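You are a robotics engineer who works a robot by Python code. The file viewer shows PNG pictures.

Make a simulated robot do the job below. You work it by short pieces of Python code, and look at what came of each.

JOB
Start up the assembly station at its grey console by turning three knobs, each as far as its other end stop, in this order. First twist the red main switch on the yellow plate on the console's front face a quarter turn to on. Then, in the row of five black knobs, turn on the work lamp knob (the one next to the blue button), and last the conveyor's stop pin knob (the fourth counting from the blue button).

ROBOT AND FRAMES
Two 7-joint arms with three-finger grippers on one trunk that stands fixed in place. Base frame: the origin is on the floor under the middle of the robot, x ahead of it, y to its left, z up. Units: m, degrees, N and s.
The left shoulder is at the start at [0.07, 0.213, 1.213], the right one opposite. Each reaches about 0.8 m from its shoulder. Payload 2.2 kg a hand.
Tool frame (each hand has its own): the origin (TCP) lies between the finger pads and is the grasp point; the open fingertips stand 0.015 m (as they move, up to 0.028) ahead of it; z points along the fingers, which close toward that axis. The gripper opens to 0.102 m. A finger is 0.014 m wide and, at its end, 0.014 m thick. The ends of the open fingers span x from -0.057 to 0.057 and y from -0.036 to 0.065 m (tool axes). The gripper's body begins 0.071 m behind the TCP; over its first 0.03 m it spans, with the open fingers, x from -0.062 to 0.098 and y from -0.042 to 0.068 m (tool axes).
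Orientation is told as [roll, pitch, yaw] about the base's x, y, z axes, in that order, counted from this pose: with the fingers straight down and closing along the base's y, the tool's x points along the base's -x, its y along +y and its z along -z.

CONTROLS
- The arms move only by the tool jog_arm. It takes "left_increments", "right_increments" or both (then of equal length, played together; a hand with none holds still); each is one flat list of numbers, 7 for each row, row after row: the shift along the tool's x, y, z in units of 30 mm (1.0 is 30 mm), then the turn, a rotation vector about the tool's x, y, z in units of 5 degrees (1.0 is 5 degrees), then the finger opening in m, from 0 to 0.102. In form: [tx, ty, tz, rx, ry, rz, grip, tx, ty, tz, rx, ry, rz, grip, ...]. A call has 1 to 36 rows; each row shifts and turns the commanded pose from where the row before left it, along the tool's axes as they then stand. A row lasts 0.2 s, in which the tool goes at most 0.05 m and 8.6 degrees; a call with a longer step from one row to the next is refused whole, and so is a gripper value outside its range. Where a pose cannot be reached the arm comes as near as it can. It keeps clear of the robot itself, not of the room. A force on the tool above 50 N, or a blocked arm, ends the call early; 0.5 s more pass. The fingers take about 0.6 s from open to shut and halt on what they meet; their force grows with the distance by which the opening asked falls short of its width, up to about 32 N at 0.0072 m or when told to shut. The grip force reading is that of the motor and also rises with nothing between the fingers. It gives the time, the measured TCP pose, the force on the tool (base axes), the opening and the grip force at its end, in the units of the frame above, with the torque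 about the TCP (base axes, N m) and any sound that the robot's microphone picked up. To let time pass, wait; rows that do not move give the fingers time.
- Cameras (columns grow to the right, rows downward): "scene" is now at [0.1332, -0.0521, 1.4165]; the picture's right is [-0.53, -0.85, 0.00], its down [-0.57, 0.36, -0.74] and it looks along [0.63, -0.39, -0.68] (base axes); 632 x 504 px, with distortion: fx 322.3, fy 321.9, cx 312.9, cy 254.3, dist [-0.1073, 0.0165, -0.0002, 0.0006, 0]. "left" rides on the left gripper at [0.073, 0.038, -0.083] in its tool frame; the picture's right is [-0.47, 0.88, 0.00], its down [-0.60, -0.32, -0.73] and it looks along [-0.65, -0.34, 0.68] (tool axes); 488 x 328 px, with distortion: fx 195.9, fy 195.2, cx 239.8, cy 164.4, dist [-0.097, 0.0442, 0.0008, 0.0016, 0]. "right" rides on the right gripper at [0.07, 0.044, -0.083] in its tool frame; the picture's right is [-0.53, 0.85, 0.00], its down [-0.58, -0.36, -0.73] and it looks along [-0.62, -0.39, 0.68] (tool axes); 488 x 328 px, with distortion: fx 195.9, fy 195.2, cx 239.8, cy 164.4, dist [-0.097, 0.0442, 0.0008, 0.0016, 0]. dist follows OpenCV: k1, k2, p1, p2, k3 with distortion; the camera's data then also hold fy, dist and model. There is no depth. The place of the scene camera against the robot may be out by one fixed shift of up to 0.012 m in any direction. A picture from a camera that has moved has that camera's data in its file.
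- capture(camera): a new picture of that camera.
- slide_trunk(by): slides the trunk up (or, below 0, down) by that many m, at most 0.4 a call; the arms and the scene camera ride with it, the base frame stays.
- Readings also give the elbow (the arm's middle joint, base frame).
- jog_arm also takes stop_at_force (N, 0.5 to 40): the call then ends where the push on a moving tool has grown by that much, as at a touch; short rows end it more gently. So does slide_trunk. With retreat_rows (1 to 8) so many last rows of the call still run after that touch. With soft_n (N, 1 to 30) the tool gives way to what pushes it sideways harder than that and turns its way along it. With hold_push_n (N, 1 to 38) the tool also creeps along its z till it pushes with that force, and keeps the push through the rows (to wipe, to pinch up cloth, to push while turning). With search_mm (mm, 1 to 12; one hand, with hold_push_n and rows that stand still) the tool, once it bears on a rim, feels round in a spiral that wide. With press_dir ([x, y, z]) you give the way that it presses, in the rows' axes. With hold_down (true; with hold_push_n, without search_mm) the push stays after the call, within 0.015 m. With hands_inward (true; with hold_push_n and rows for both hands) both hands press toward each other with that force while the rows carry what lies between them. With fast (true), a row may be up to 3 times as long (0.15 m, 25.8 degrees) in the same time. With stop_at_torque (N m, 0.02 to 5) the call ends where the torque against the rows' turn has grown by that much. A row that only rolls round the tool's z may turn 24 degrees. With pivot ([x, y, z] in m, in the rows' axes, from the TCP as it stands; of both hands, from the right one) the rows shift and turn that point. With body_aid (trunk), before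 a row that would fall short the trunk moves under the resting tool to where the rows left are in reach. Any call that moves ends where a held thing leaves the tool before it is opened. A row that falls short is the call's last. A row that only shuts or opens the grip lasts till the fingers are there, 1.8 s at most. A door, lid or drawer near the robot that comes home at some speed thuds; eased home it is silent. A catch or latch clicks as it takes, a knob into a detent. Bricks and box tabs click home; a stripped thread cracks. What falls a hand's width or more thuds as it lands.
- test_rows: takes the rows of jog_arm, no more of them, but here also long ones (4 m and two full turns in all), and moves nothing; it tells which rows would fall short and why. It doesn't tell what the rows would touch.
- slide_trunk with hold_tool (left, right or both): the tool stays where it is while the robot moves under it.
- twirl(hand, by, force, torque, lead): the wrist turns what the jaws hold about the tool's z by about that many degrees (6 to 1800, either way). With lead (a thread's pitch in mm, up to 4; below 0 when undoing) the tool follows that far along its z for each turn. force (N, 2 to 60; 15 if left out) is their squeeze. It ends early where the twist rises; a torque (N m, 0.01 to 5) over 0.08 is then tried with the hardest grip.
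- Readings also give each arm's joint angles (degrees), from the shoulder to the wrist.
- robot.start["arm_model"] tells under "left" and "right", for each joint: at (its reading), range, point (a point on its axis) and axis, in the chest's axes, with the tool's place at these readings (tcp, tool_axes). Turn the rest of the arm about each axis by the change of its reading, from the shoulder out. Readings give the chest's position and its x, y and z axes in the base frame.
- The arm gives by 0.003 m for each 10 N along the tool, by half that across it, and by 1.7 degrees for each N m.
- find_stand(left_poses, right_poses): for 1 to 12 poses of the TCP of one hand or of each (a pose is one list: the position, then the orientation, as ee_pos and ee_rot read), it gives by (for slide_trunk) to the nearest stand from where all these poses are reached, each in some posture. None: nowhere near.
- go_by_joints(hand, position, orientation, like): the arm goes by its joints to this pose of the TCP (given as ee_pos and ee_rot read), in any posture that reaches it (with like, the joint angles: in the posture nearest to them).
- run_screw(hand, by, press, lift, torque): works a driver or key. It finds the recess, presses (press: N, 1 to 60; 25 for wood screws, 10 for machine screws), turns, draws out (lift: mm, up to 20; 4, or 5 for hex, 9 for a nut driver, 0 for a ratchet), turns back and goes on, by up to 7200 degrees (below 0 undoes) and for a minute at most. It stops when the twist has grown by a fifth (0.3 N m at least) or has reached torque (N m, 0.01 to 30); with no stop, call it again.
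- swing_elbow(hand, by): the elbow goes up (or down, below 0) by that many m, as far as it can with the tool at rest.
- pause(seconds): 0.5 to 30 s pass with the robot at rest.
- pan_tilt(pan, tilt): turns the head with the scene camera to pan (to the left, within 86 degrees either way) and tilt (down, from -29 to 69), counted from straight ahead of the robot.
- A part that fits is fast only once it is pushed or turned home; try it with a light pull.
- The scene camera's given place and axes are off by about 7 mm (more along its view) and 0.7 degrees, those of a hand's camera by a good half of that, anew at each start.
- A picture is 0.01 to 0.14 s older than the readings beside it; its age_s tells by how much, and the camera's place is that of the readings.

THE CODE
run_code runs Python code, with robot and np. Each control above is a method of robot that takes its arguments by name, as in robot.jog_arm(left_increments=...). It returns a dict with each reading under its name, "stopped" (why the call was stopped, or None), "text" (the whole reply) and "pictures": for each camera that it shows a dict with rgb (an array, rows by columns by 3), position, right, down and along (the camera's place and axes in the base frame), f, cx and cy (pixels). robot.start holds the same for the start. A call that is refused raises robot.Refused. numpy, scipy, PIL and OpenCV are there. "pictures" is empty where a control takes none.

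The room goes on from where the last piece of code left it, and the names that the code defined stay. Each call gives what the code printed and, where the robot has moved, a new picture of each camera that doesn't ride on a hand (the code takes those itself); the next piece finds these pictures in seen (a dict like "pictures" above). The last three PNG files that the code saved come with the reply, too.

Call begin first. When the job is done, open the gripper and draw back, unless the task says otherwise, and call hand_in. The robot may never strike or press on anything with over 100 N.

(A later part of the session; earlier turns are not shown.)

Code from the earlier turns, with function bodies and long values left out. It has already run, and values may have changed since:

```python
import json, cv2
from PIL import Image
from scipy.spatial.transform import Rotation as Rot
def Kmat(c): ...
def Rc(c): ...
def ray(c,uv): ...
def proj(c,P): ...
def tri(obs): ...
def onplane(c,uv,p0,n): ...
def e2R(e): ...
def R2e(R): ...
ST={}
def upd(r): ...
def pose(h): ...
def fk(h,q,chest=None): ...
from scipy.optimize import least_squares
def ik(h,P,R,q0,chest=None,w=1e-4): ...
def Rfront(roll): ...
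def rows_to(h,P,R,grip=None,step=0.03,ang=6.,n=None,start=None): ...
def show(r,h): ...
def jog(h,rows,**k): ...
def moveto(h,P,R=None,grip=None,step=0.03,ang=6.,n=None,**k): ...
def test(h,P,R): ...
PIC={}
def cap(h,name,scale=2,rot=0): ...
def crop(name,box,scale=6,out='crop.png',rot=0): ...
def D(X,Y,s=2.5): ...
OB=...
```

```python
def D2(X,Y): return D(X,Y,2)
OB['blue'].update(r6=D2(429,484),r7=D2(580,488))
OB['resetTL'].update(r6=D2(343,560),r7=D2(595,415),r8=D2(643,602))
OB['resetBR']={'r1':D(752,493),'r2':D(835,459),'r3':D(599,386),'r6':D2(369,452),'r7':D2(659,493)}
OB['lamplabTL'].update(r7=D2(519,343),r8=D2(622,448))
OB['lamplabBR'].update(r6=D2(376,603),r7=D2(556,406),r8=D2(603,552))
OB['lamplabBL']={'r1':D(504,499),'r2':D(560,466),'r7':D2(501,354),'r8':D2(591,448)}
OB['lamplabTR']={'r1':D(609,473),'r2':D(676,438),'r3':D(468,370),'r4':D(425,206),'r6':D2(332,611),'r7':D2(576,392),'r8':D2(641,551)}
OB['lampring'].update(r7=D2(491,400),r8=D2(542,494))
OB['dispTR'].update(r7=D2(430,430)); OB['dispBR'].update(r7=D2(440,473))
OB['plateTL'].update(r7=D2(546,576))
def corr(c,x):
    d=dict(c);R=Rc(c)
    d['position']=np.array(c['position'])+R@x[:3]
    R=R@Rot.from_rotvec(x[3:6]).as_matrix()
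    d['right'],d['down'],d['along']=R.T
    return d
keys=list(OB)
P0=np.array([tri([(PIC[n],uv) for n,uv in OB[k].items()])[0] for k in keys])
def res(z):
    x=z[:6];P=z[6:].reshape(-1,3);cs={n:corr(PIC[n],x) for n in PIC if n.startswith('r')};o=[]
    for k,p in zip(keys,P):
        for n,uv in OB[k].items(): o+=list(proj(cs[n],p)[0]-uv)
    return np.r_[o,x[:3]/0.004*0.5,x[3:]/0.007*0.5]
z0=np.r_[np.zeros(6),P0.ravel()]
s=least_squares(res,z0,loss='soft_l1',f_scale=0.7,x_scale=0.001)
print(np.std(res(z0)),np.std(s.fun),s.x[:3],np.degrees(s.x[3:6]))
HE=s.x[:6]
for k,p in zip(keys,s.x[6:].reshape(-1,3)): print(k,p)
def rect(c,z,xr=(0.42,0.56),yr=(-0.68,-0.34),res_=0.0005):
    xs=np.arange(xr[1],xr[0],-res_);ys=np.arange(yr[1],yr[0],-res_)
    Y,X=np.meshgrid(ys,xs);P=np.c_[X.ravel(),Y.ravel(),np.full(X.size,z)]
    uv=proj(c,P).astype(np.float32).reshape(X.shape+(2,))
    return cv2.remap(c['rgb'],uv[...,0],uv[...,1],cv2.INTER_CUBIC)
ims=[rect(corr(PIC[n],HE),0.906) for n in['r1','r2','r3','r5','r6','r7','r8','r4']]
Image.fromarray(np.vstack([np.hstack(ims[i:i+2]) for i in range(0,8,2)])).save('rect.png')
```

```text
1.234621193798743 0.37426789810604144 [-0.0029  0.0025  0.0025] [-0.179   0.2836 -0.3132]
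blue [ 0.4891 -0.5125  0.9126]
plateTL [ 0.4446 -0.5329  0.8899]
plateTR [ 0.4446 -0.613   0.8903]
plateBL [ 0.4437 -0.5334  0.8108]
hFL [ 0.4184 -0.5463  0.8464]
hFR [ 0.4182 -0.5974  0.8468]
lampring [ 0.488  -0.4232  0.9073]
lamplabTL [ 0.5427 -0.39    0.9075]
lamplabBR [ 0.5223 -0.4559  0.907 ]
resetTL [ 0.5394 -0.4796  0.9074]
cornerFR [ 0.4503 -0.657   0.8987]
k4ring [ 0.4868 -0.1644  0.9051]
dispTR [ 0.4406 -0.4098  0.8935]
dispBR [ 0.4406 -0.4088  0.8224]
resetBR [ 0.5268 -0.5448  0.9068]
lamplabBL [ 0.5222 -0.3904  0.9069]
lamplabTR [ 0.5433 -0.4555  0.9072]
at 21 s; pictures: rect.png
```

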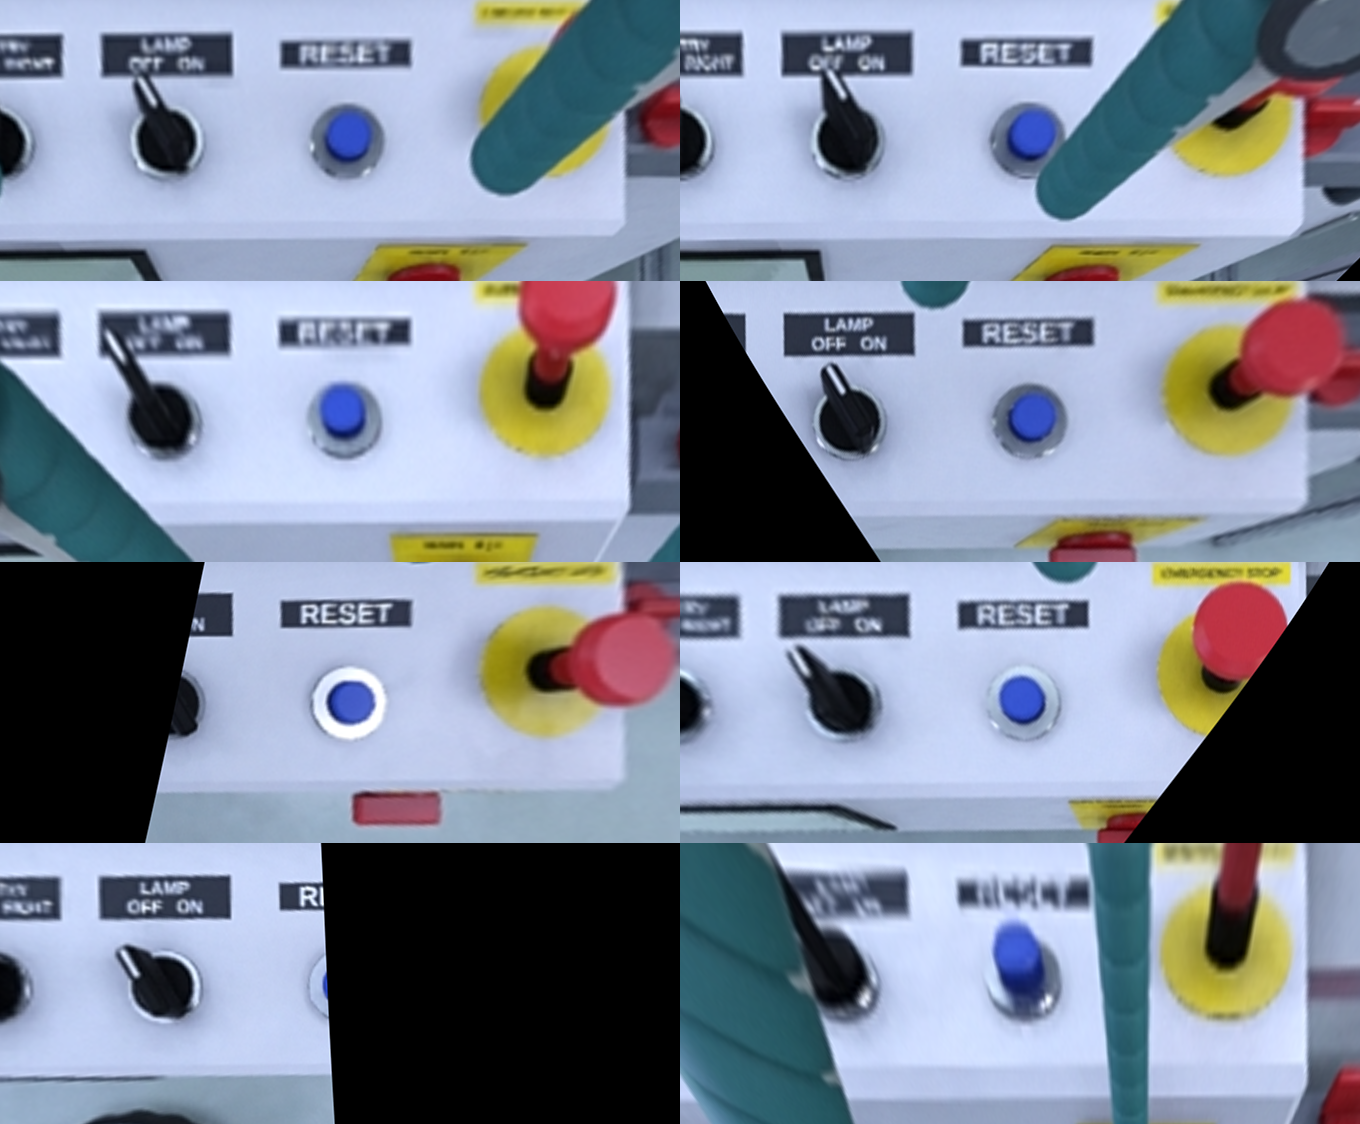

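```python
print(ST['chest position'])
def track(h,wps,q0,chest=None,n=8):
    q=np.array(q0,float);p0,R0_,_=fk(h,q,chest)
    for P,R in wps:
        rv=Rot.from_matrix(R0_.T@R).as_rotvec();em=0
        for i in range(1,n+1):
            q,e=ik(h,p0+(np.array(P)-p0)*i/n,R0_@Rot.from_rotvec(rv*i/n).as_matrix(),q,chest,w=3e-3);em=max(em,e)
        pts=fk(h,q,chest)[2]
        print(P,q.round(0),round(em,4),'elbow',pts[3],'wrist',pts[5]);p0,R0_=np.array(P),R
    return q
for roll in [90,-90]:
    print(roll,R2e(Rfront(roll)))
    track('right',[([0.35,-0.56,1.05],e2R([0,0,-roll])),([0.33,-0.57,0.95],Rfront(roll)),([0.33,-0.57,0.85],Rfront(roll)),([0.41,-0.573,0.85],Rfront(roll)),([0.41,-0.573,0.85],Rfront(roll+90))],ST['right_joint angles'])
```

```text
[-0.0002, -0.0002, 1.2157]
90 [ 90.   0. -90.]
[0.35, -0.56, 1.05] [ 130.   15.  118.   91.   44.   59. -172.] 0.0002 elbow [ 0.2959 -0.3159  1.3893] wrist [ 0.3501 -0.5599  1.2635]
[0.33, -0.57, 0.95] [ 170.  101.  147.   33.   21.   82. -172.] 0.1788 elbow [ 0.081  -0.5067  1.1402] wrist [ 0.1656 -0.7387  1.0086]
[0.33, -0.57, 0.85] [ 170.  104.  147.   43.   10.   61. -172.] 0.1821 elbow [ 0.078  -0.5018  1.123 ] wrist [ 0.1933 -0.6941  0.9557]
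[0.41, -0.573, 0.85] [ 170.  112.  137.   61. -114.  -60.  -75.] 0.1796 elbow [ 0.0675 -0.4855  1.0823] wrist [ 0.1965 -0.573   0.8499]
[0.41, -0.573, 0.85] [ 170.  112.  137.   61. -114.  -60.   15.] 0.0 elbow [ 0.0676 -0.4856  1.0825] wrist [ 0.1965 -0.573   0.85  ]
-90 [-90.   0.  90.]
[0.35, -0.56, 1.05] [93.  8. 84. 91. 87. 95. -9.] 0.0 elbow [ 0.3642 -0.2818  1.2362] wrist [ 0.35   -0.56    1.2635]
[0.33, -0.57, 0.95] [ 92.  56. 147.  93. 126. 115. -73.] 0.0061 elbow [ 0.2248 -0.4732  1.1982] wrist [ 0.1166 -0.57    0.959 ]
[0.33, -0.57, 0.85] [ 57.  37. 147.  74. 164. 115. -51.] 0.0361 elbow [ 0.2522 -0.4067  1.0701] wrist [ 0.1327 -0.582   0.8877]
[0.41, -0.573, 0.85] [ 62.  34. 147.  68. 164. 108. -50.] 0.0317 elbow [ 0.2699 -0.397   1.0813] wrist [ 0.1981 -0.5816  0.8835]
[0.41, -0.573, 0.85] [ 62.  34. 147.  68. 164. 108.  40.] 0.0252 elbow [ 0.2698 -0.397   1.0812] wrist [ 0.1981 -0.5816  0.8835]
at 21 s; pictures: none, as the robot has not moved
```

```python
qs=track('right',[([0.28,-0.58,1.02],e2R([0,0,90]))],ST['right_joint angles'])
for roll in [90,-90]:
  for seed in ([0,13,73,70,88,-78,0],[0,13,73,70,-92,78,0]):
    q,e=ik('right',np.array([0.29,-0.573,0.87]),Rfront(roll),seed,w=3e-3)
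    print('roll',roll,q.round(0),e)
    if e<1e-3:
        track('right',[([0.41,-0.573,0.85],Rfront(roll)),([0.41,-0.573,0.85],Rfront(roll+95))],q)
        for t in np.linspace(0,1,9):
            p,R,pts=fk('right',qs+(q-qs)*t);print('   ',p.round(3),R[:,2].round(2),pts[3].round(3),pts[5].round(3))
```

```text
[0.28, -0.58, 1.02] [ 91.  13.  87.  98.  89.  93. -22.] 0.0 elbow [ 0.3565 -0.3111  1.2208] wrist [ 0.2801 -0.58    1.2335]
roll 90 [ -5.  11.  83.  74.  97. -84.  -6.] 1.2389844394693116e-05
[0.41, -0.573, 0.85] [  8.  15.  74.  61.  90. -74. -12.] 0.0 elbow [ 0.1183 -0.3184  0.9357] wrist [ 0.1965 -0.573   0.85  ]
[0.41, -0.573, 0.85] [  8.  15.  74.  61.  90. -74.  83.] 0.0 elbow [ 0.1187 -0.3182  0.9357] wrist [ 0.1965 -0.573   0.85  ]
    [ 0.28 -0.58  1.02] [-0. -0. -1.] [ 0.357 -0.311  1.221] [ 0.28  -0.58   1.234]
    [ 0.233 -0.661  1.001] [-0.3  -0.37 -0.88] [ 0.352 -0.31   1.161] [ 0.296 -0.583  1.189]
    [ 0.209 -0.732  1.016] [-0.43 -0.69 -0.58] [ 0.335 -0.308  1.104] [ 0.302 -0.584  1.139]
    [ 0.22  -0.779  1.042] [-0.36 -0.91 -0.21] [ 0.307 -0.307  1.052] [ 0.296 -0.585  1.086]
    [ 0.259 -0.796  1.055] [-0.09 -0.99  0.11] [ 0.268 -0.306  1.006] [ 0.278 -0.584  1.031]
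    [ 0.307 -0.778  1.04 ] [ 0.29 -0.92  0.28] [ 0.221 -0.304  0.969] [ 0.246 -0.583  0.979]
    [ 0.34  -0.73   0.995] [ 0.65 -0.7   0.29] [ 0.167 -0.303  0.943] [ 0.201 -0.581  0.932]
    [ 0.338 -0.658  0.931] [ 0.91 -0.38  0.17] [ 0.109 -0.302  0.929] [ 0.144 -0.577  0.895]
    [ 0.29  -0.573  0.87 ] [ 1. -0. -0.] [ 0.049 -0.3    0.926] [ 0.077 -0.573  0.87 ]
roll 90 [-25.  18.  58.  74. -51.  63. 165.] 0.0002129975583100803
[0.41, -0.573, 0.85] [ -8.  24.  47.  61. -57.  56. 162.] 0.0 elbow [ 0.052  -0.3542  0.948 ] wrist [ 0.1965 -0.5729  0.8499]
[0.41, -0.573, 0.85] [-14.  74. -45.  80.  90.  58. 172.] 0.0441 elbow [ 0.0647 -0.4979  1.1115] wrist [ 0.1999 -0.5209  0.8676]
    [ 0.28 -0.58  1.02] [-0. -0. -1.] [ 0.357 -0.311  1.221] [ 0.28  -0.58   1.234]
    [ 0.176 -0.589  1.018] [-0.55 -0.02 -0.84] [ 0.348 -0.314  1.151] [ 0.293 -0.585  1.197]
    [ 0.105 -0.598  1.07 ] [-0.92 -0.05 -0.39] [ 0.323 -0.317  1.085] [ 0.301 -0.588  1.153]
    [ 0.09  -0.606  1.143] [-0.98 -0.08  0.18] [ 0.283 -0.32   1.028] [ 0.299 -0.589  1.104]
    [ 0.135 -0.61   1.199] [-0.71 -0.1   0.7 ] [ 0.23  -0.322  0.983] [ 0.286 -0.588  1.049]
    [ 0.216 -0.608  1.202] [-0.19 -0.1   0.98] [ 0.168 -0.325  0.952] [ 0.258 -0.586  0.994]
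    [ 0.296 -0.6    1.138] [ 0.39 -0.08  0.92] [ 0.1   -0.327  0.937] [ 0.213 -0.583  0.942]
    [ 0.33  -0.588  1.016] [ 0.83 -0.04  0.55] [ 0.031 -0.33   0.939] [ 0.152 -0.579  0.899]
    [ 0.29  -0.573  0.87 ] [1. 0. 0.] [-0.035 -0.332  0.957] [ 0.076 -0.573  0.87 ]
roll -90 [-25.  19.  58.  74. 129. -63. 165.] 0.00021303058727034643
[0.41, -0.573, 0.85] [ -8.  24.  47.  61. 123. -56. 162.] 0.0 elbow [ 0.052  -0.3545  0.9482] wrist [ 0.1965 -0.5731  0.8501]
[0.41, -0.573, 0.85] [ 20.  28.  32.   2. 164. -77. 172.] 0.1673 elbow [ 0.1805 -0.3673  0.9793] wrist [ 0.2503 -0.4883  0.7369]
    [ 0.28 -0.58  1.02] [-0. -0. -1.] [ 0.357 -0.311  1.221] [ 0.28  -0.58   1.234]
    [ 0.234 -0.67   1.01 ] [-0.28 -0.4  -0.87] [ 0.348 -0.314  1.151] [ 0.293 -0.585  1.197]
    [ 0.216 -0.743  1.035] [-0.4  -0.73 -0.56] [ 0.323 -0.317  1.085] [ 0.301 -0.588  1.153]
    [ 0.235 -0.789  1.066] [-0.3  -0.94 -0.18] [ 0.283 -0.32   1.028] [ 0.299 -0.589  1.104]
    [ 0.282 -0.8    1.079] [-0.02 -0.99  0.14] [ 0.23  -0.323  0.983] [ 0.286 -0.588  1.049]
    [ 0.333 -0.776  1.056] [ 0.35 -0.89  0.29] [ 0.168 -0.325  0.952] [ 0.258 -0.587  0.994]
    [ 0.363 -0.724  1.002] [ 0.7  -0.66  0.28] [ 0.1   -0.328  0.937] [ 0.213 -0.583  0.942]
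    [ 0.35  -0.652  0.932] [ 0.93 -0.34  0.15] [ 0.031 -0.33   0.939] [ 0.152 -0.579  0.899]
    [ 0.29  -0.573  0.87 ] [1. 0. 0.] [-0.035 -0.332  0.958] [ 0.076 -0.573  0.87 ]
roll -90 [ -5.  11.  83.  74. -83.  84.  -6.] 1.2369315890592873e-05
[0.41, -0.573, 0.85] [  8.  15.  74.  61. -90.  74. -12.] 0.0 elbow [ 0.1183 -0.3183  0.9356] wrist [ 0.1965 -0.573   0.8501]
[0.41, -0.573, 0.85] [  8.  15.  74.  61. -90.  74.  83.] 0.0 elbow [ 0.1186 -0.3183  0.9357] wrist [ 0.1965 -0.573   0.8499]
    [ 0.28 -0.58  1.02] [-0. -0. -1.] [ 0.357 -0.311  1.221] [ 0.28  -0.58   1.234]
    [ 0.18  -0.563  1.011] [-0.54  0.09 -0.84] [ 0.352 -0.31   1.161] [ 0.296 -0.582  1.189]
    [ 0.108 -0.555  1.055] [-0.91  0.14 -0.39] [ 0.335 -0.308  1.104] [ 0.302 -0.584  1.139]
    [ 0.088 -0.555  1.125] [-0.97  0.14  0.18] [ 0.307 -0.307  1.052] [ 0.296 -0.585  1.086]
    [ 0.127 -0.562  1.18 ] [-0.71  0.11  0.7 ] [ 0.268 -0.306  1.006] [ 0.278 -0.584  1.031]
    [ 0.204 -0.57   1.188] [-0.2   0.06  0.98] [ 0.221 -0.304  0.969] [ 0.246 -0.583  0.979]
    [ 0.282 -0.577  1.13 ] [0.38 0.02 0.92] [ 0.167 -0.303  0.943] [ 0.201 -0.581  0.933]
    [ 0.321 -0.579  1.014] [ 0.83 -0.01  0.56] [ 0.109 -0.302  0.928] [ 0.144 -0.577  0.895]
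    [ 0.29  -0.573  0.87 ] [ 1. -0. -0.] [ 0.048 -0.3    0.926] [ 0.077 -0.573  0.87 ]
at 21 s; pictures: none, as the robot has not moved
```

```python
r=moveto('right',[0.27,-0.58,1.05],e2R([0,0,90]))
r=upd(robot.go_by_joints(hand='right',position=[0.28,-0.573,0.88],orientation=[float(v) for v in R2e(Rfront(90))],like=[-5,11,83,74,97,-84,-6]));show(r,'right')
c=cap('right','r9',2,0)
```

```text
t 22.9 stopped: None | pos [0.2713, -0.5805, 1.05] rot [-0.5, 0.0, 89.8] F [-0.4, 0.3, -0.4] T [0.0, 0.0, 0.05] open 0.0998 gf 0.1 q [94.2, 14.0, 83.8, 99.4, 85.6, 94.6, -23.6] elbow [0.3527, -0.3148, 1.2389]
  >> right joints allow a turn about the tool's z of: [190.0, -150.0]
t 29.3 stopped: None | pos [0.2808, -0.5729, 0.8801] rot [90.0, -0.1, -90.0] F [-0.2, -0.3, -1.3] T [-0.03, -0.02, 0.0] open 0.0996 gf 0.2 q [-7.2, 10.8, 82.5, 77.0, 98.9, -82.9, -3.3] elbow [0.0396, -0.2973, 0.9222]
at 29 s; pictures: scene, r9.png
```

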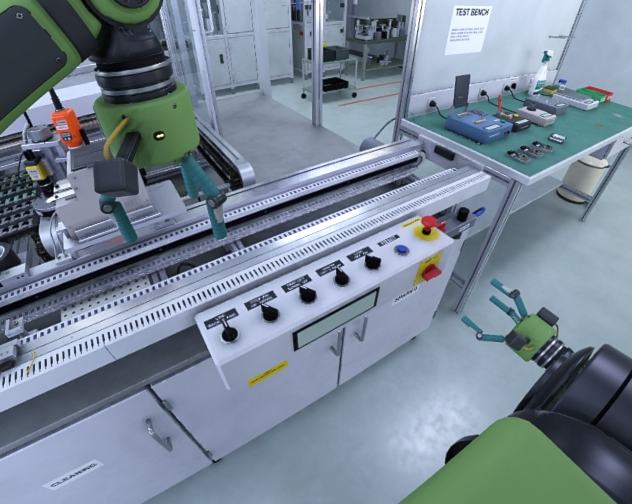

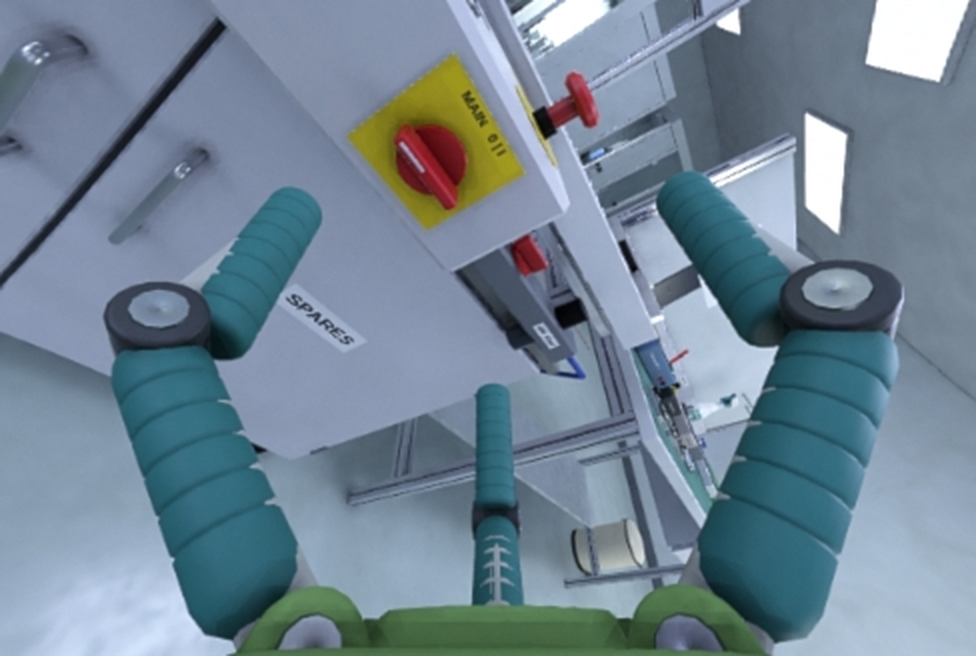

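```python
r=moveto('right',[0.36,-0.573,0.85],Rfront(90));c=cap('right','r10',2.5,0)
r=moveto('right',[0.36,-0.573,0.85],Rfront(180));c=cap('right','r11',2.5,0)
r=moveto('right',[0.36,-0.573,0.85],Rfront(20));c=cap('right','r12',2.5,0)
```

```text
t 30.5 stopped: None | pos [0.3599, -0.5718, 0.8507] rot [90.0, -0.1, -90.3] F [-0.8, 1.0, -0.9] T [-0.01, -0.01, -0.03] open 0.0996 gf 0.0 q [1.5, 13.3, 75.8, 66.8, 94.2, -76.5, -10.3] elbow [0.0827, -0.3083, 0.9244]
  >> right joints allow a turn about the tool's z of: [180.0, -160.0]
t 34.2 stopped: None | pos [0.3586, -0.5741, 0.8501] rot [-50.7, 89.8, 129.2] F [-0.4, -0.7, 0.0] T [0.03, -0.02, 0.02] open 0.0996 gf 0.0 q [0.5, 14.0, 74.6, 66.4, 95.7, -75.8, 79.8] elbow [0.0796, -0.3131, 0.9267]
  >> right joints allow a turn about the tool's z of: [90.0, -250.0]
t 40.1 stopped: None | pos [0.3614, -0.5744, 0.85] rot [90.4, -70.0, -89.8] F [-0.4, -0.1, 0.7] T [0.02, 0.01, 0.01] open 0.0996 gf 0.0 q [2.3, 14.2, 76.4, 65.1, 93.5, -77.7, -80.8] elbow [0.0856, -0.3159, 0.9292]
  >> right joints allow a turn about the tool's z of: [250.0, -90.0]
at 40 s; pictures: scene, r10.png, r11.png, r12.png
```

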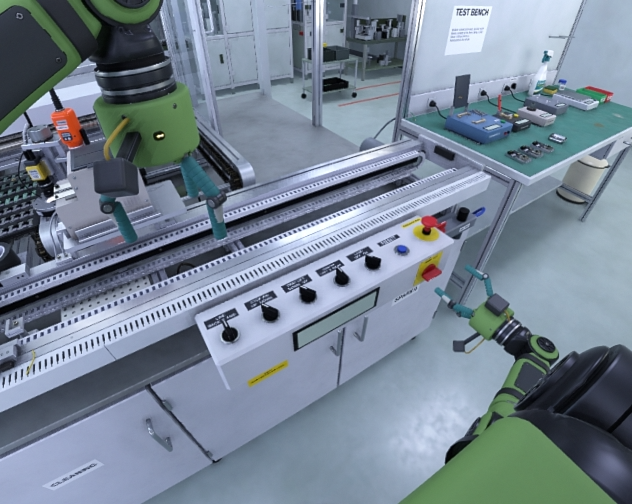

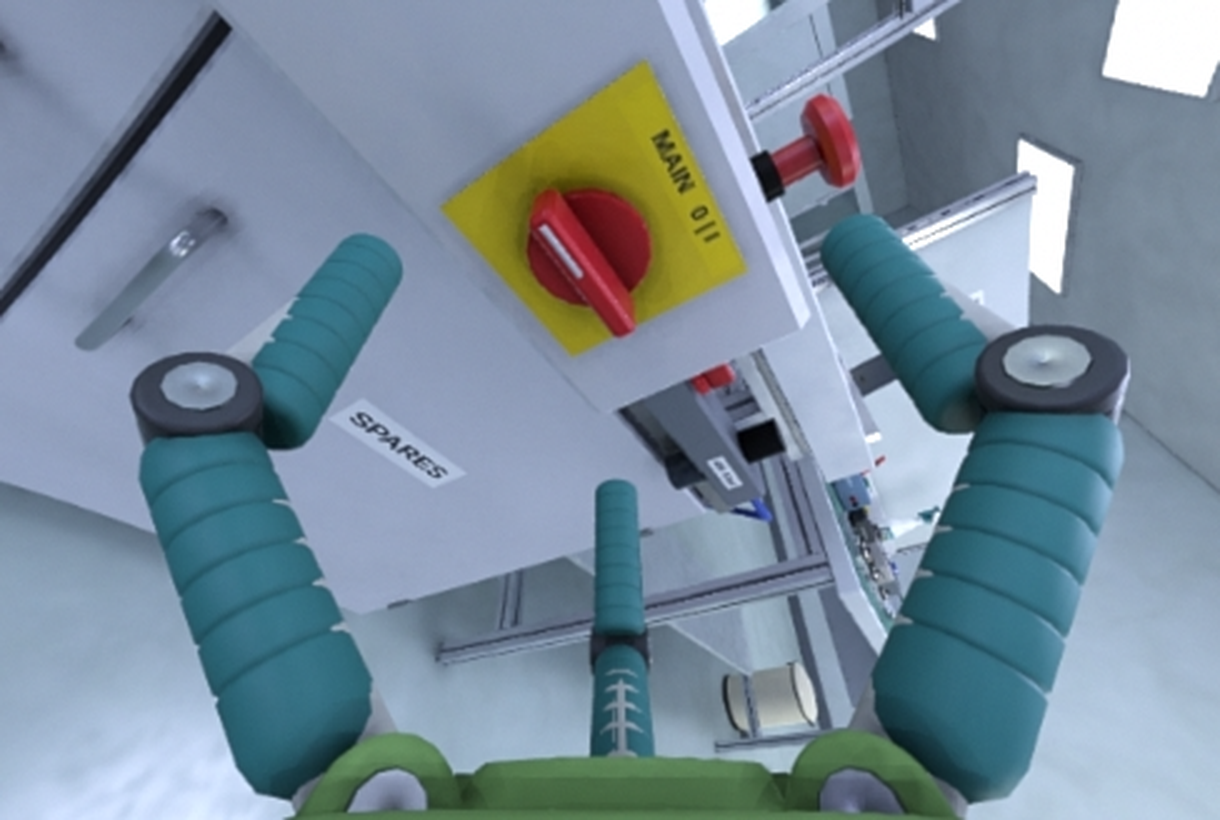

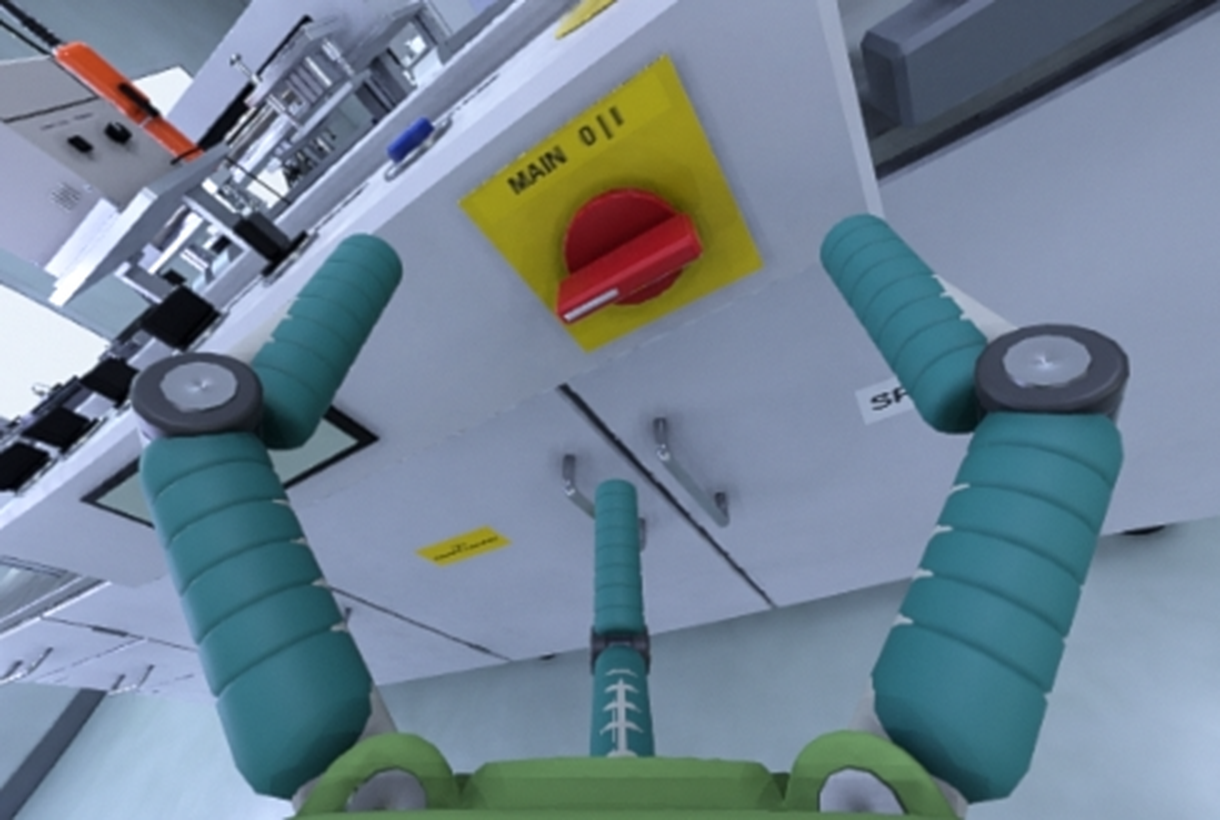

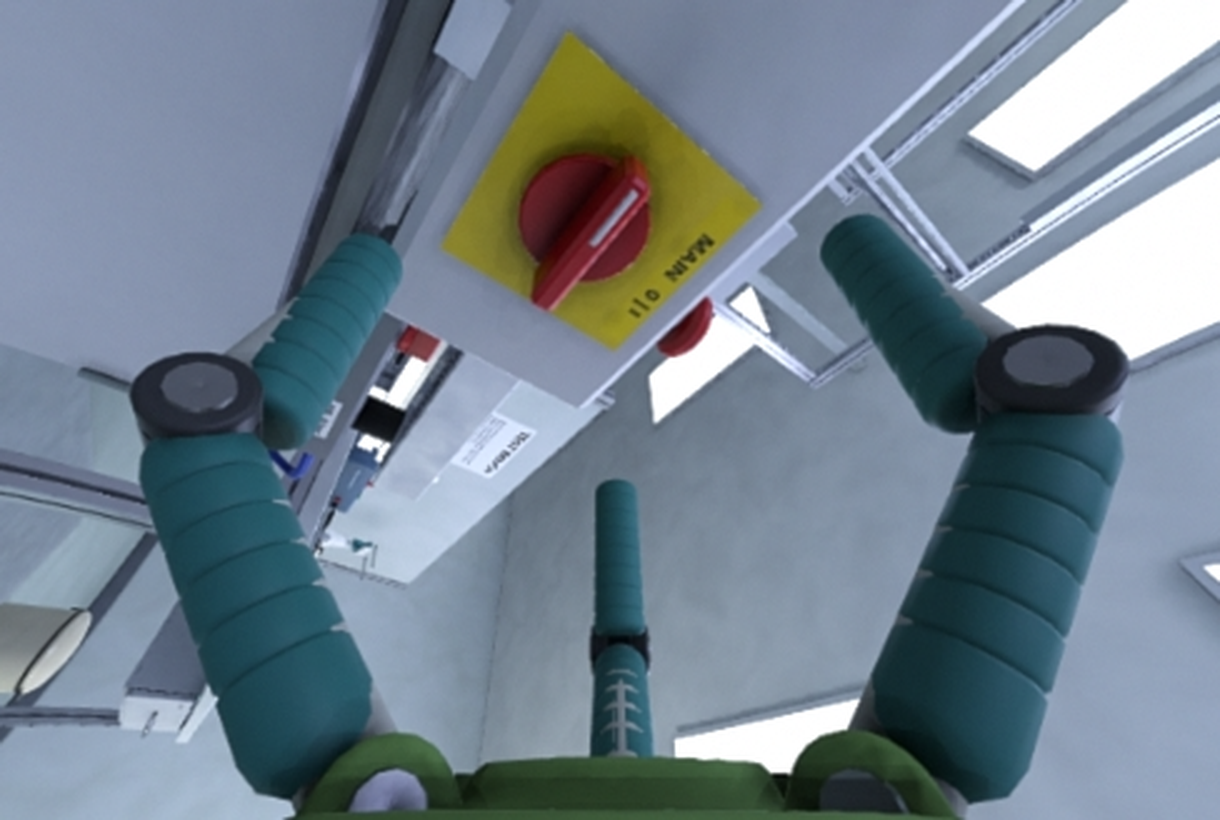

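```python
def U(X,Y,s=2.5): return (X/s-0.5,Y/s-0.5)
OB['plateTL'].update(r9=U(455,54,2),r10=U(647,61),r11=U(459,203),r12=U(762,205))
OB['plateTR'].update(r9=U(525,174,2),r10=U(748,271),r11=U(667,54),r12=U(613,350))
OB['plateBL'].update(r9=U(348,135,2),r10=U(441,208),r11=U(590,352),r12=U(568,31))
OB['plateBR']={'r4':D(693,436),'r9':U(427,230,2),'r10':U(572,357),'r11':U(764,266),'r12':U(442,245)}
OB['stripeOut']={'r10':U(542,227),'r11':U(567,318),'r12':U(634,194),'r4':D(572,425)}
OB['stripeIn']={'r10':U(580,275),'r11':U(617,292),'r12':U(594,243),'r4':D(614,426)}
for k in ['hFL','hFR','cornerFR']: OB.pop(k,None)
def BA():
    global HE,keys,PT
    keys=list(OB)
    P0=np.array([tri([(PIC[n],uv) for n,uv in OB[k].items()])[0] for k in keys])
    z0=np.r_[HE,P0.ravel()]
    s=least_squares(res,z0,loss='soft_l1',f_scale=0.7,x_scale=0.001)
    print(np.std(s.fun),s.x[:3],np.degrees(s.x[3:6]))
    HE=s.x[:6];PT=dict(zip(keys,s.x[6:].reshape(-1,3)))
    for k,p in PT.items(): print(k,p)
BA()
def rectx(c,x,yr=(-0.623,-0.523),zr=(0.80,0.90),res_=0.00025):
    ys=np.arange(yr[1],yr[0],-res_);zs=np.arange(zr[1],zr[0],-res_)
    Y,Z=np.meshgrid(ys,zs);P=np.c_[np.full(Y.size,x),Y.ravel(),Z.ravel()]
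    uv=proj(c,P).astype(np.float32).reshape(Y.shape+(2,))
    return cv2.remap(c['rgb'],uv[...,0],uv[...,1],cv2.INTER_CUBIC)
rowsI=[np.hstack([rectx(corr(PIC[n],HE),x) for n in['r10','r11','r12']]) for x in (PT['stripeIn'][0],0.440)]
Image.fromarray(np.vstack(rowsI)).save('rect.png')
```

```text
0.5001020200772245 [-0.0025 -0.0004  0.0057] [ 0.0789  0.0279 -0.1687]
blue [ 0.4889 -0.5132  0.9071]
plateTL [ 0.4439 -0.5343  0.8846]
plateTR [ 0.4437 -0.6143  0.8849]
plateBL [ 0.4429 -0.535   0.8054]
lampring [ 0.4883 -0.4237  0.9014]
lamplabTL [ 0.5436 -0.3905  0.9011]
lamplabBR [ 0.5229 -0.4564  0.9007]
resetTL [ 0.5401 -0.4803  0.901 ]
k4ring [ 0.4877 -0.1646  0.8995]
dispTR [ 0.4408 -0.41    0.8869]
dispBR [ 0.4402 -0.4094  0.8171]
resetBR [ 0.5269 -0.546   0.9005]
lamplabBL [ 0.5231 -0.3908  0.9005]
lamplabTR [ 0.5441 -0.4563  0.9009]
plateBR [ 0.4432 -0.6144  0.8055]
stripeOut [ 0.4167 -0.5504  0.8401]
stripeIn [ 0.4166 -0.5696  0.8404]
at 40 s; pictures: rect.png
```

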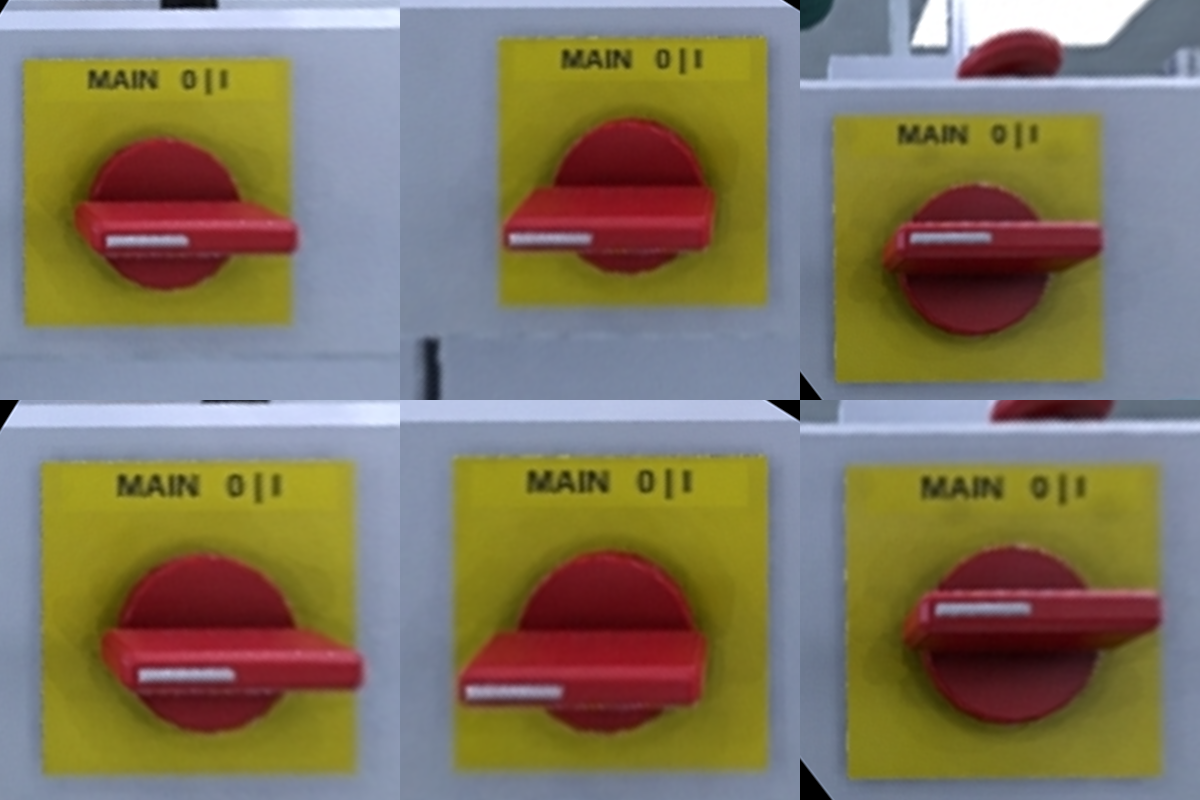

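```python
r=moveto('right',[0.36,-0.574,0.84],Rfront(90))
ims=[]
def tool2base(c,p): return c['tcp']+np.atleast_2d(p)@c['R'].T
for g in [0.07,0.04,0.018,0.0]:
    r=jog('right',[0,0,0,0,0,0,g]*2)
    nm='g%d'%(g*1000);c=cap('right',nm,1);cc=corr(c,HE)
    im=cv2.resize(c['rgb'],None,fx=5,fy=5,interpolation=cv2.INTER_CUBIC)
    for a in (90,210,330):
        for z in (0,0.01,0.02,0.03):
            rr=ST['right_opening']/2+0.007
            uv=proj(cc,tool2base(c,[rr*np.cos(np.radians(a)),rr*np.sin(np.radians(a)),z]))[0]
            cv2.circle(im,tuple(((uv+0.5)*5).astype(int).tolist()),3,(255,255,0) if z else (255,0,255),-1)
    ims.append(im[450:1050,800:1650])
Image.fromarray(np.vstack([np.hstack(ims[:2]),np.hstack(ims[2:])])).save('tips.png')
```

```text
t 43.1 stopped: None | pos [0.362, -0.5736, 0.8393] rot [90.0, 0.2, -90.0] F [-1.0, -0.3, -0.4] T [0.01, -0.01, 0.02] open 0.0996 gf 0.1 q [2.3, 14.3, 76.5, 63.1, 93.9, -77.4, -12.6] elbow [0.0856, -0.3159, 0.9292]
  >> right joints allow a turn about the tool's z of: [180.0, -150.0]
t 43.8 stopped: None | pos [0.362, -0.5738, 0.839] rot [90.0, 0.2, -90.0] F [1.0, 0.0, -0.5] T [0.01, 0.02, -0.05] open 0.0677 gf 0.1 q [2.3, 14.3, 76.5, 63.0, 93.9, -77.5, -12.6] elbow [0.0856, -0.3159, 0.9292]
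  >> right joints allow a turn about the tool's z of: [180.0, -150.0]
t 44.6 stopped: None | pos [0.3619, -0.5737, 0.8389] rot [90.0, 0.2, -90.0] F [0.2, -0.3, 0.1] T [0.0, 0.0, 0.02] open 0.0378 gf 0.1 q [2.3, 14.3, 76.5, 63.0, 93.9, -77.5, -12.6] elbow [0.0856, -0.3159, 0.9292]
  >> right joints allow a turn about the tool's z of: [180.0, -150.0]
t 45.4 stopped: None | pos [0.3619, -0.5737, 0.839] rot [90.0, 0.2, -90.0] F [0.5, -0.1, 0.2] T [0.01, -0.02, 0.02] open 0.0156 gf 0.0 q [2.3, 14.3, 76.5, 63.0, 93.9, -77.5, -12.6] elbow [0.0856, -0.3159, 0.9292]
  >> right joints allow a turn about the tool's z of: [180.0, -150.0]
t 46.2 stopped: None | pos [0.3619, -0.5737, 0.839] rot [90.0, 0.2, -90.0] F [0.8, -0.8, -0.2] T [0.03, 0.01, -0.03] open 0.0 gf 31.9 q [2.3, 14.3, 76.5, 63.0, 93.9, -77.5, -12.6] elbow [0.0856, -0.3159, 0.9292]
  >> right joints allow a turn about the tool's z of: [180.0, -150.0]
at 46 s; pictures: scene, g18.png, g0.png, tips.png
```

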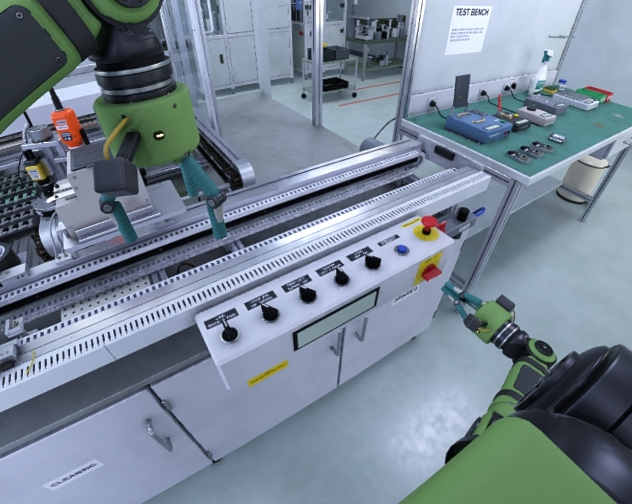

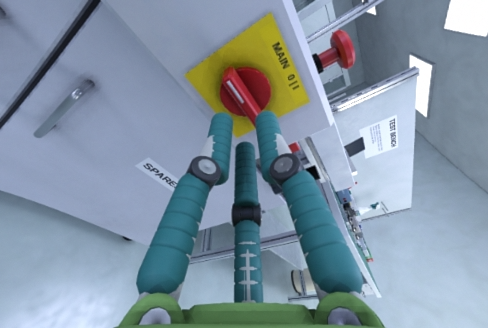

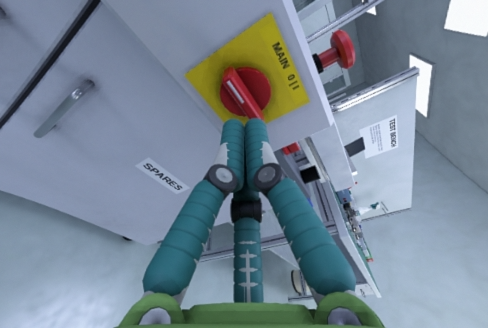

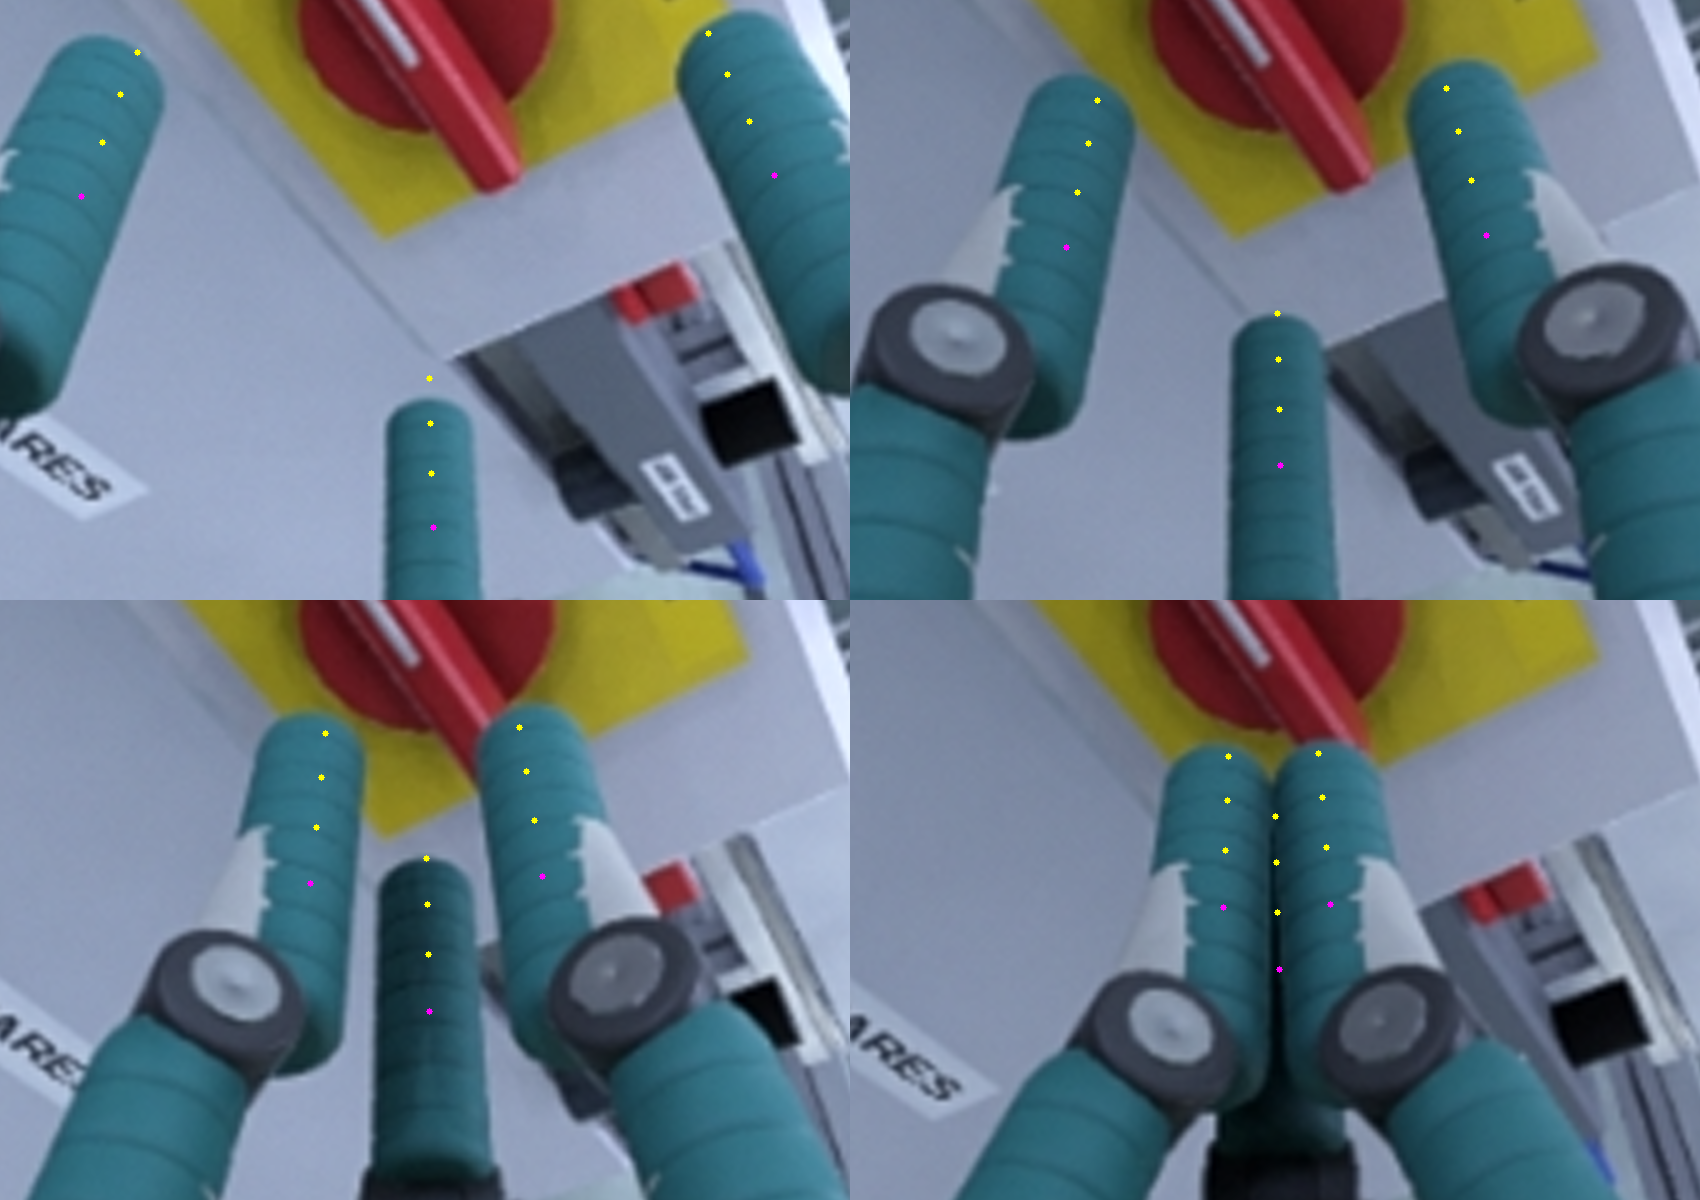

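```python
r=jog('right',[0,0,0,0,0,0,0.04]*2)
r=moveto('right',[0.38,-0.574,0.8363],Rfront(90))
r=moveto('right',[0.405,-0.574,0.8363],Rfront(90),step=0.004,stop_at_force=5)
c=cap('right','m1',2.5,0)
```

```text
t 47.2 stopped: None | pos [0.3619, -0.5737, 0.839] rot [90.0, 0.2, -90.0] F [-1.2, 0.3, 0.1] T [0.02, 0.01, 0.02] open 0.038 gf 0.0 q [2.3, 14.3, 76.5, 63.0, 93.9, -77.5, -12.6] elbow [0.0856, -0.3159, 0.9292]
  >> right joints allow a turn about the tool's z of: [180.0, -150.0]
t 48.1 stopped: None | pos [0.3782, -0.5755, 0.8364] rot [90.2, -0.4, -90.0] F [0.5, 0.0, 0.3] T [-0.01, -0.03, 0.02] open 0.038 gf 0.1 q [4.5, 15.3, 75.3, 60.1, 93.1, -76.1, -14.8] elbow [0.1019, -0.3177, 0.929]
  >> right joints allow a turn about the tool's z of: [190.0, -150.0]
t 50.0 stopped: None | pos [0.4058, -0.5731, 0.836] rot [90.0, 0.3, -90.0] F [0.3, -0.2, -0.1] T [0.02, -0.01, 0.01] open 0.038 gf 0.0 q [7.4, 15.9, 73.2, 58.3, 91.6, -73.8, -14.7] elbow [0.1163, -0.3253, 0.9313]
  >> right joints allow a turn about the tool's z of: [180.0, -150.0]
at 50 s; pictures: scene, m1.png
```

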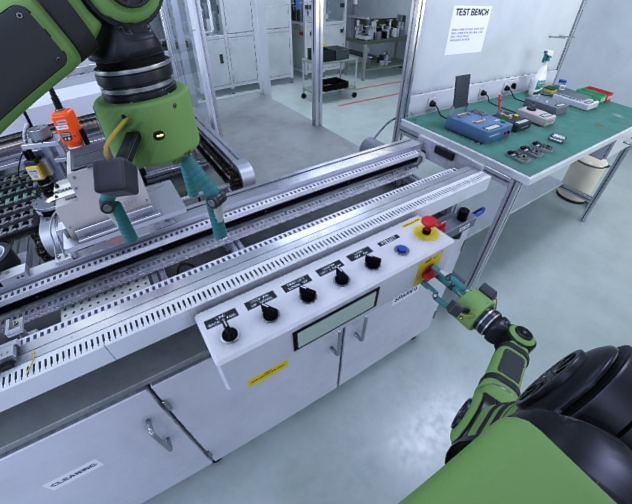

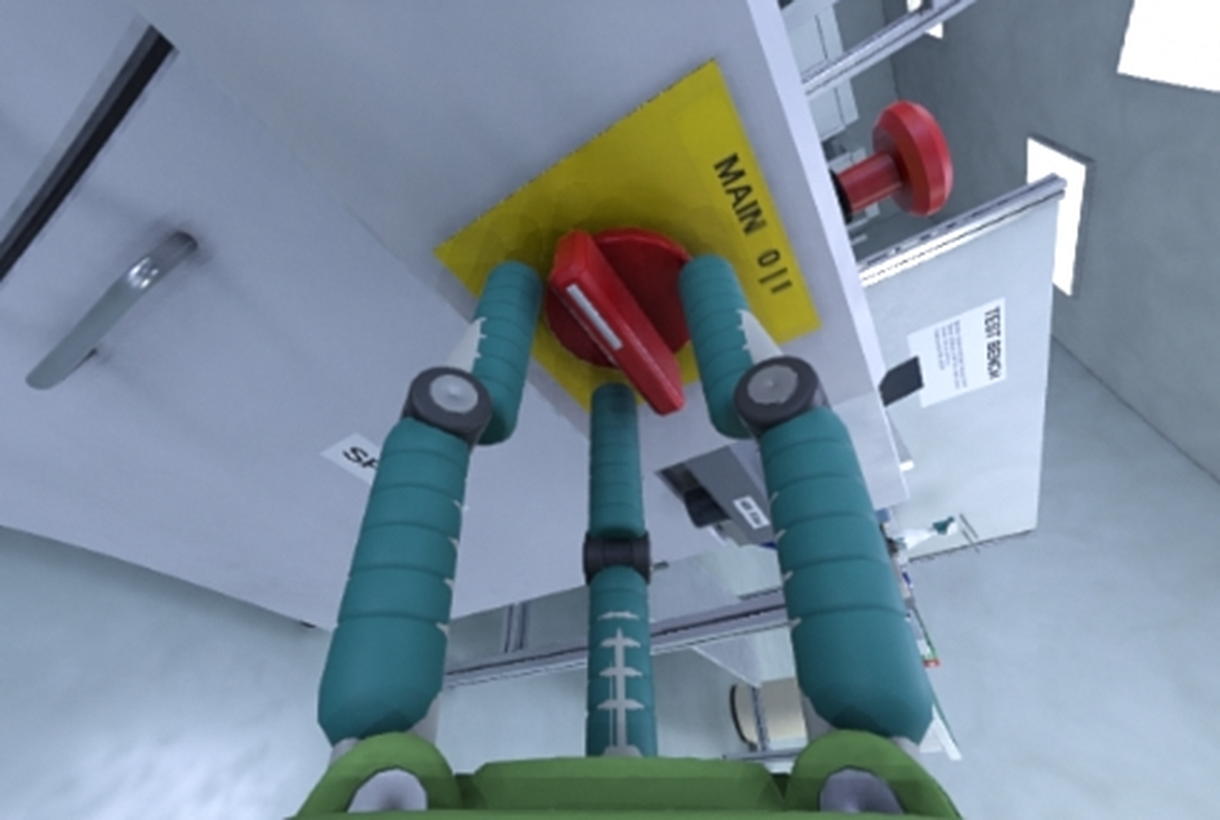

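```python
for g in [0.025,0.019,0.014]:
    r=jog('right',[0,0,0,0,0,0,g]*3)
c=cap('right','m2',2.5,0)
```

```text
t 51.0 stopped: None | pos [0.4059, -0.5729, 0.836] rot [90.0, 0.3, -90.0] F [0.3, 0.1, -0.8] T [0.0, -0.01, -0.01] open 0.0226 gf 0.0 q [7.4, 15.8, 73.2, 58.4, 91.6, -73.8, -14.7] elbow [0.1163, -0.3253, 0.9313]
  >> right joints allow a turn about the tool's z of: [180.0, -150.0]
t 52.0 stopped: None | pos [0.4059, -0.573, 0.8361] rot [90.0, 0.3, -90.0] F [0.0, 0.1, -0.1] T [-0.04, -0.03, -0.01] open 0.017 gf 0.1 q [7.4, 15.9, 73.2, 58.4, 91.6, -73.8, -14.7] elbow [0.1163, -0.3253, 0.9313]
  >> right joints allow a turn about the tool's z of: [180.0, -150.0]
t 53.0 stopped: None | pos [0.4059, -0.5731, 0.8357] rot [89.9, 0.3, -90.0] F [-0.4, -0.1, -0.4] T [0.03, -0.01, 0.01] open 0.0147 gf 9.9 q [7.4, 15.9, 73.2, 58.3, 91.6, -73.7, -14.7] elbow [0.1163, -0.3253, 0.9313]
  >> right joints allow a turn about the tool's z of: [180.0, -150.0]
at 53 s; pictures: scene, m2.png
```

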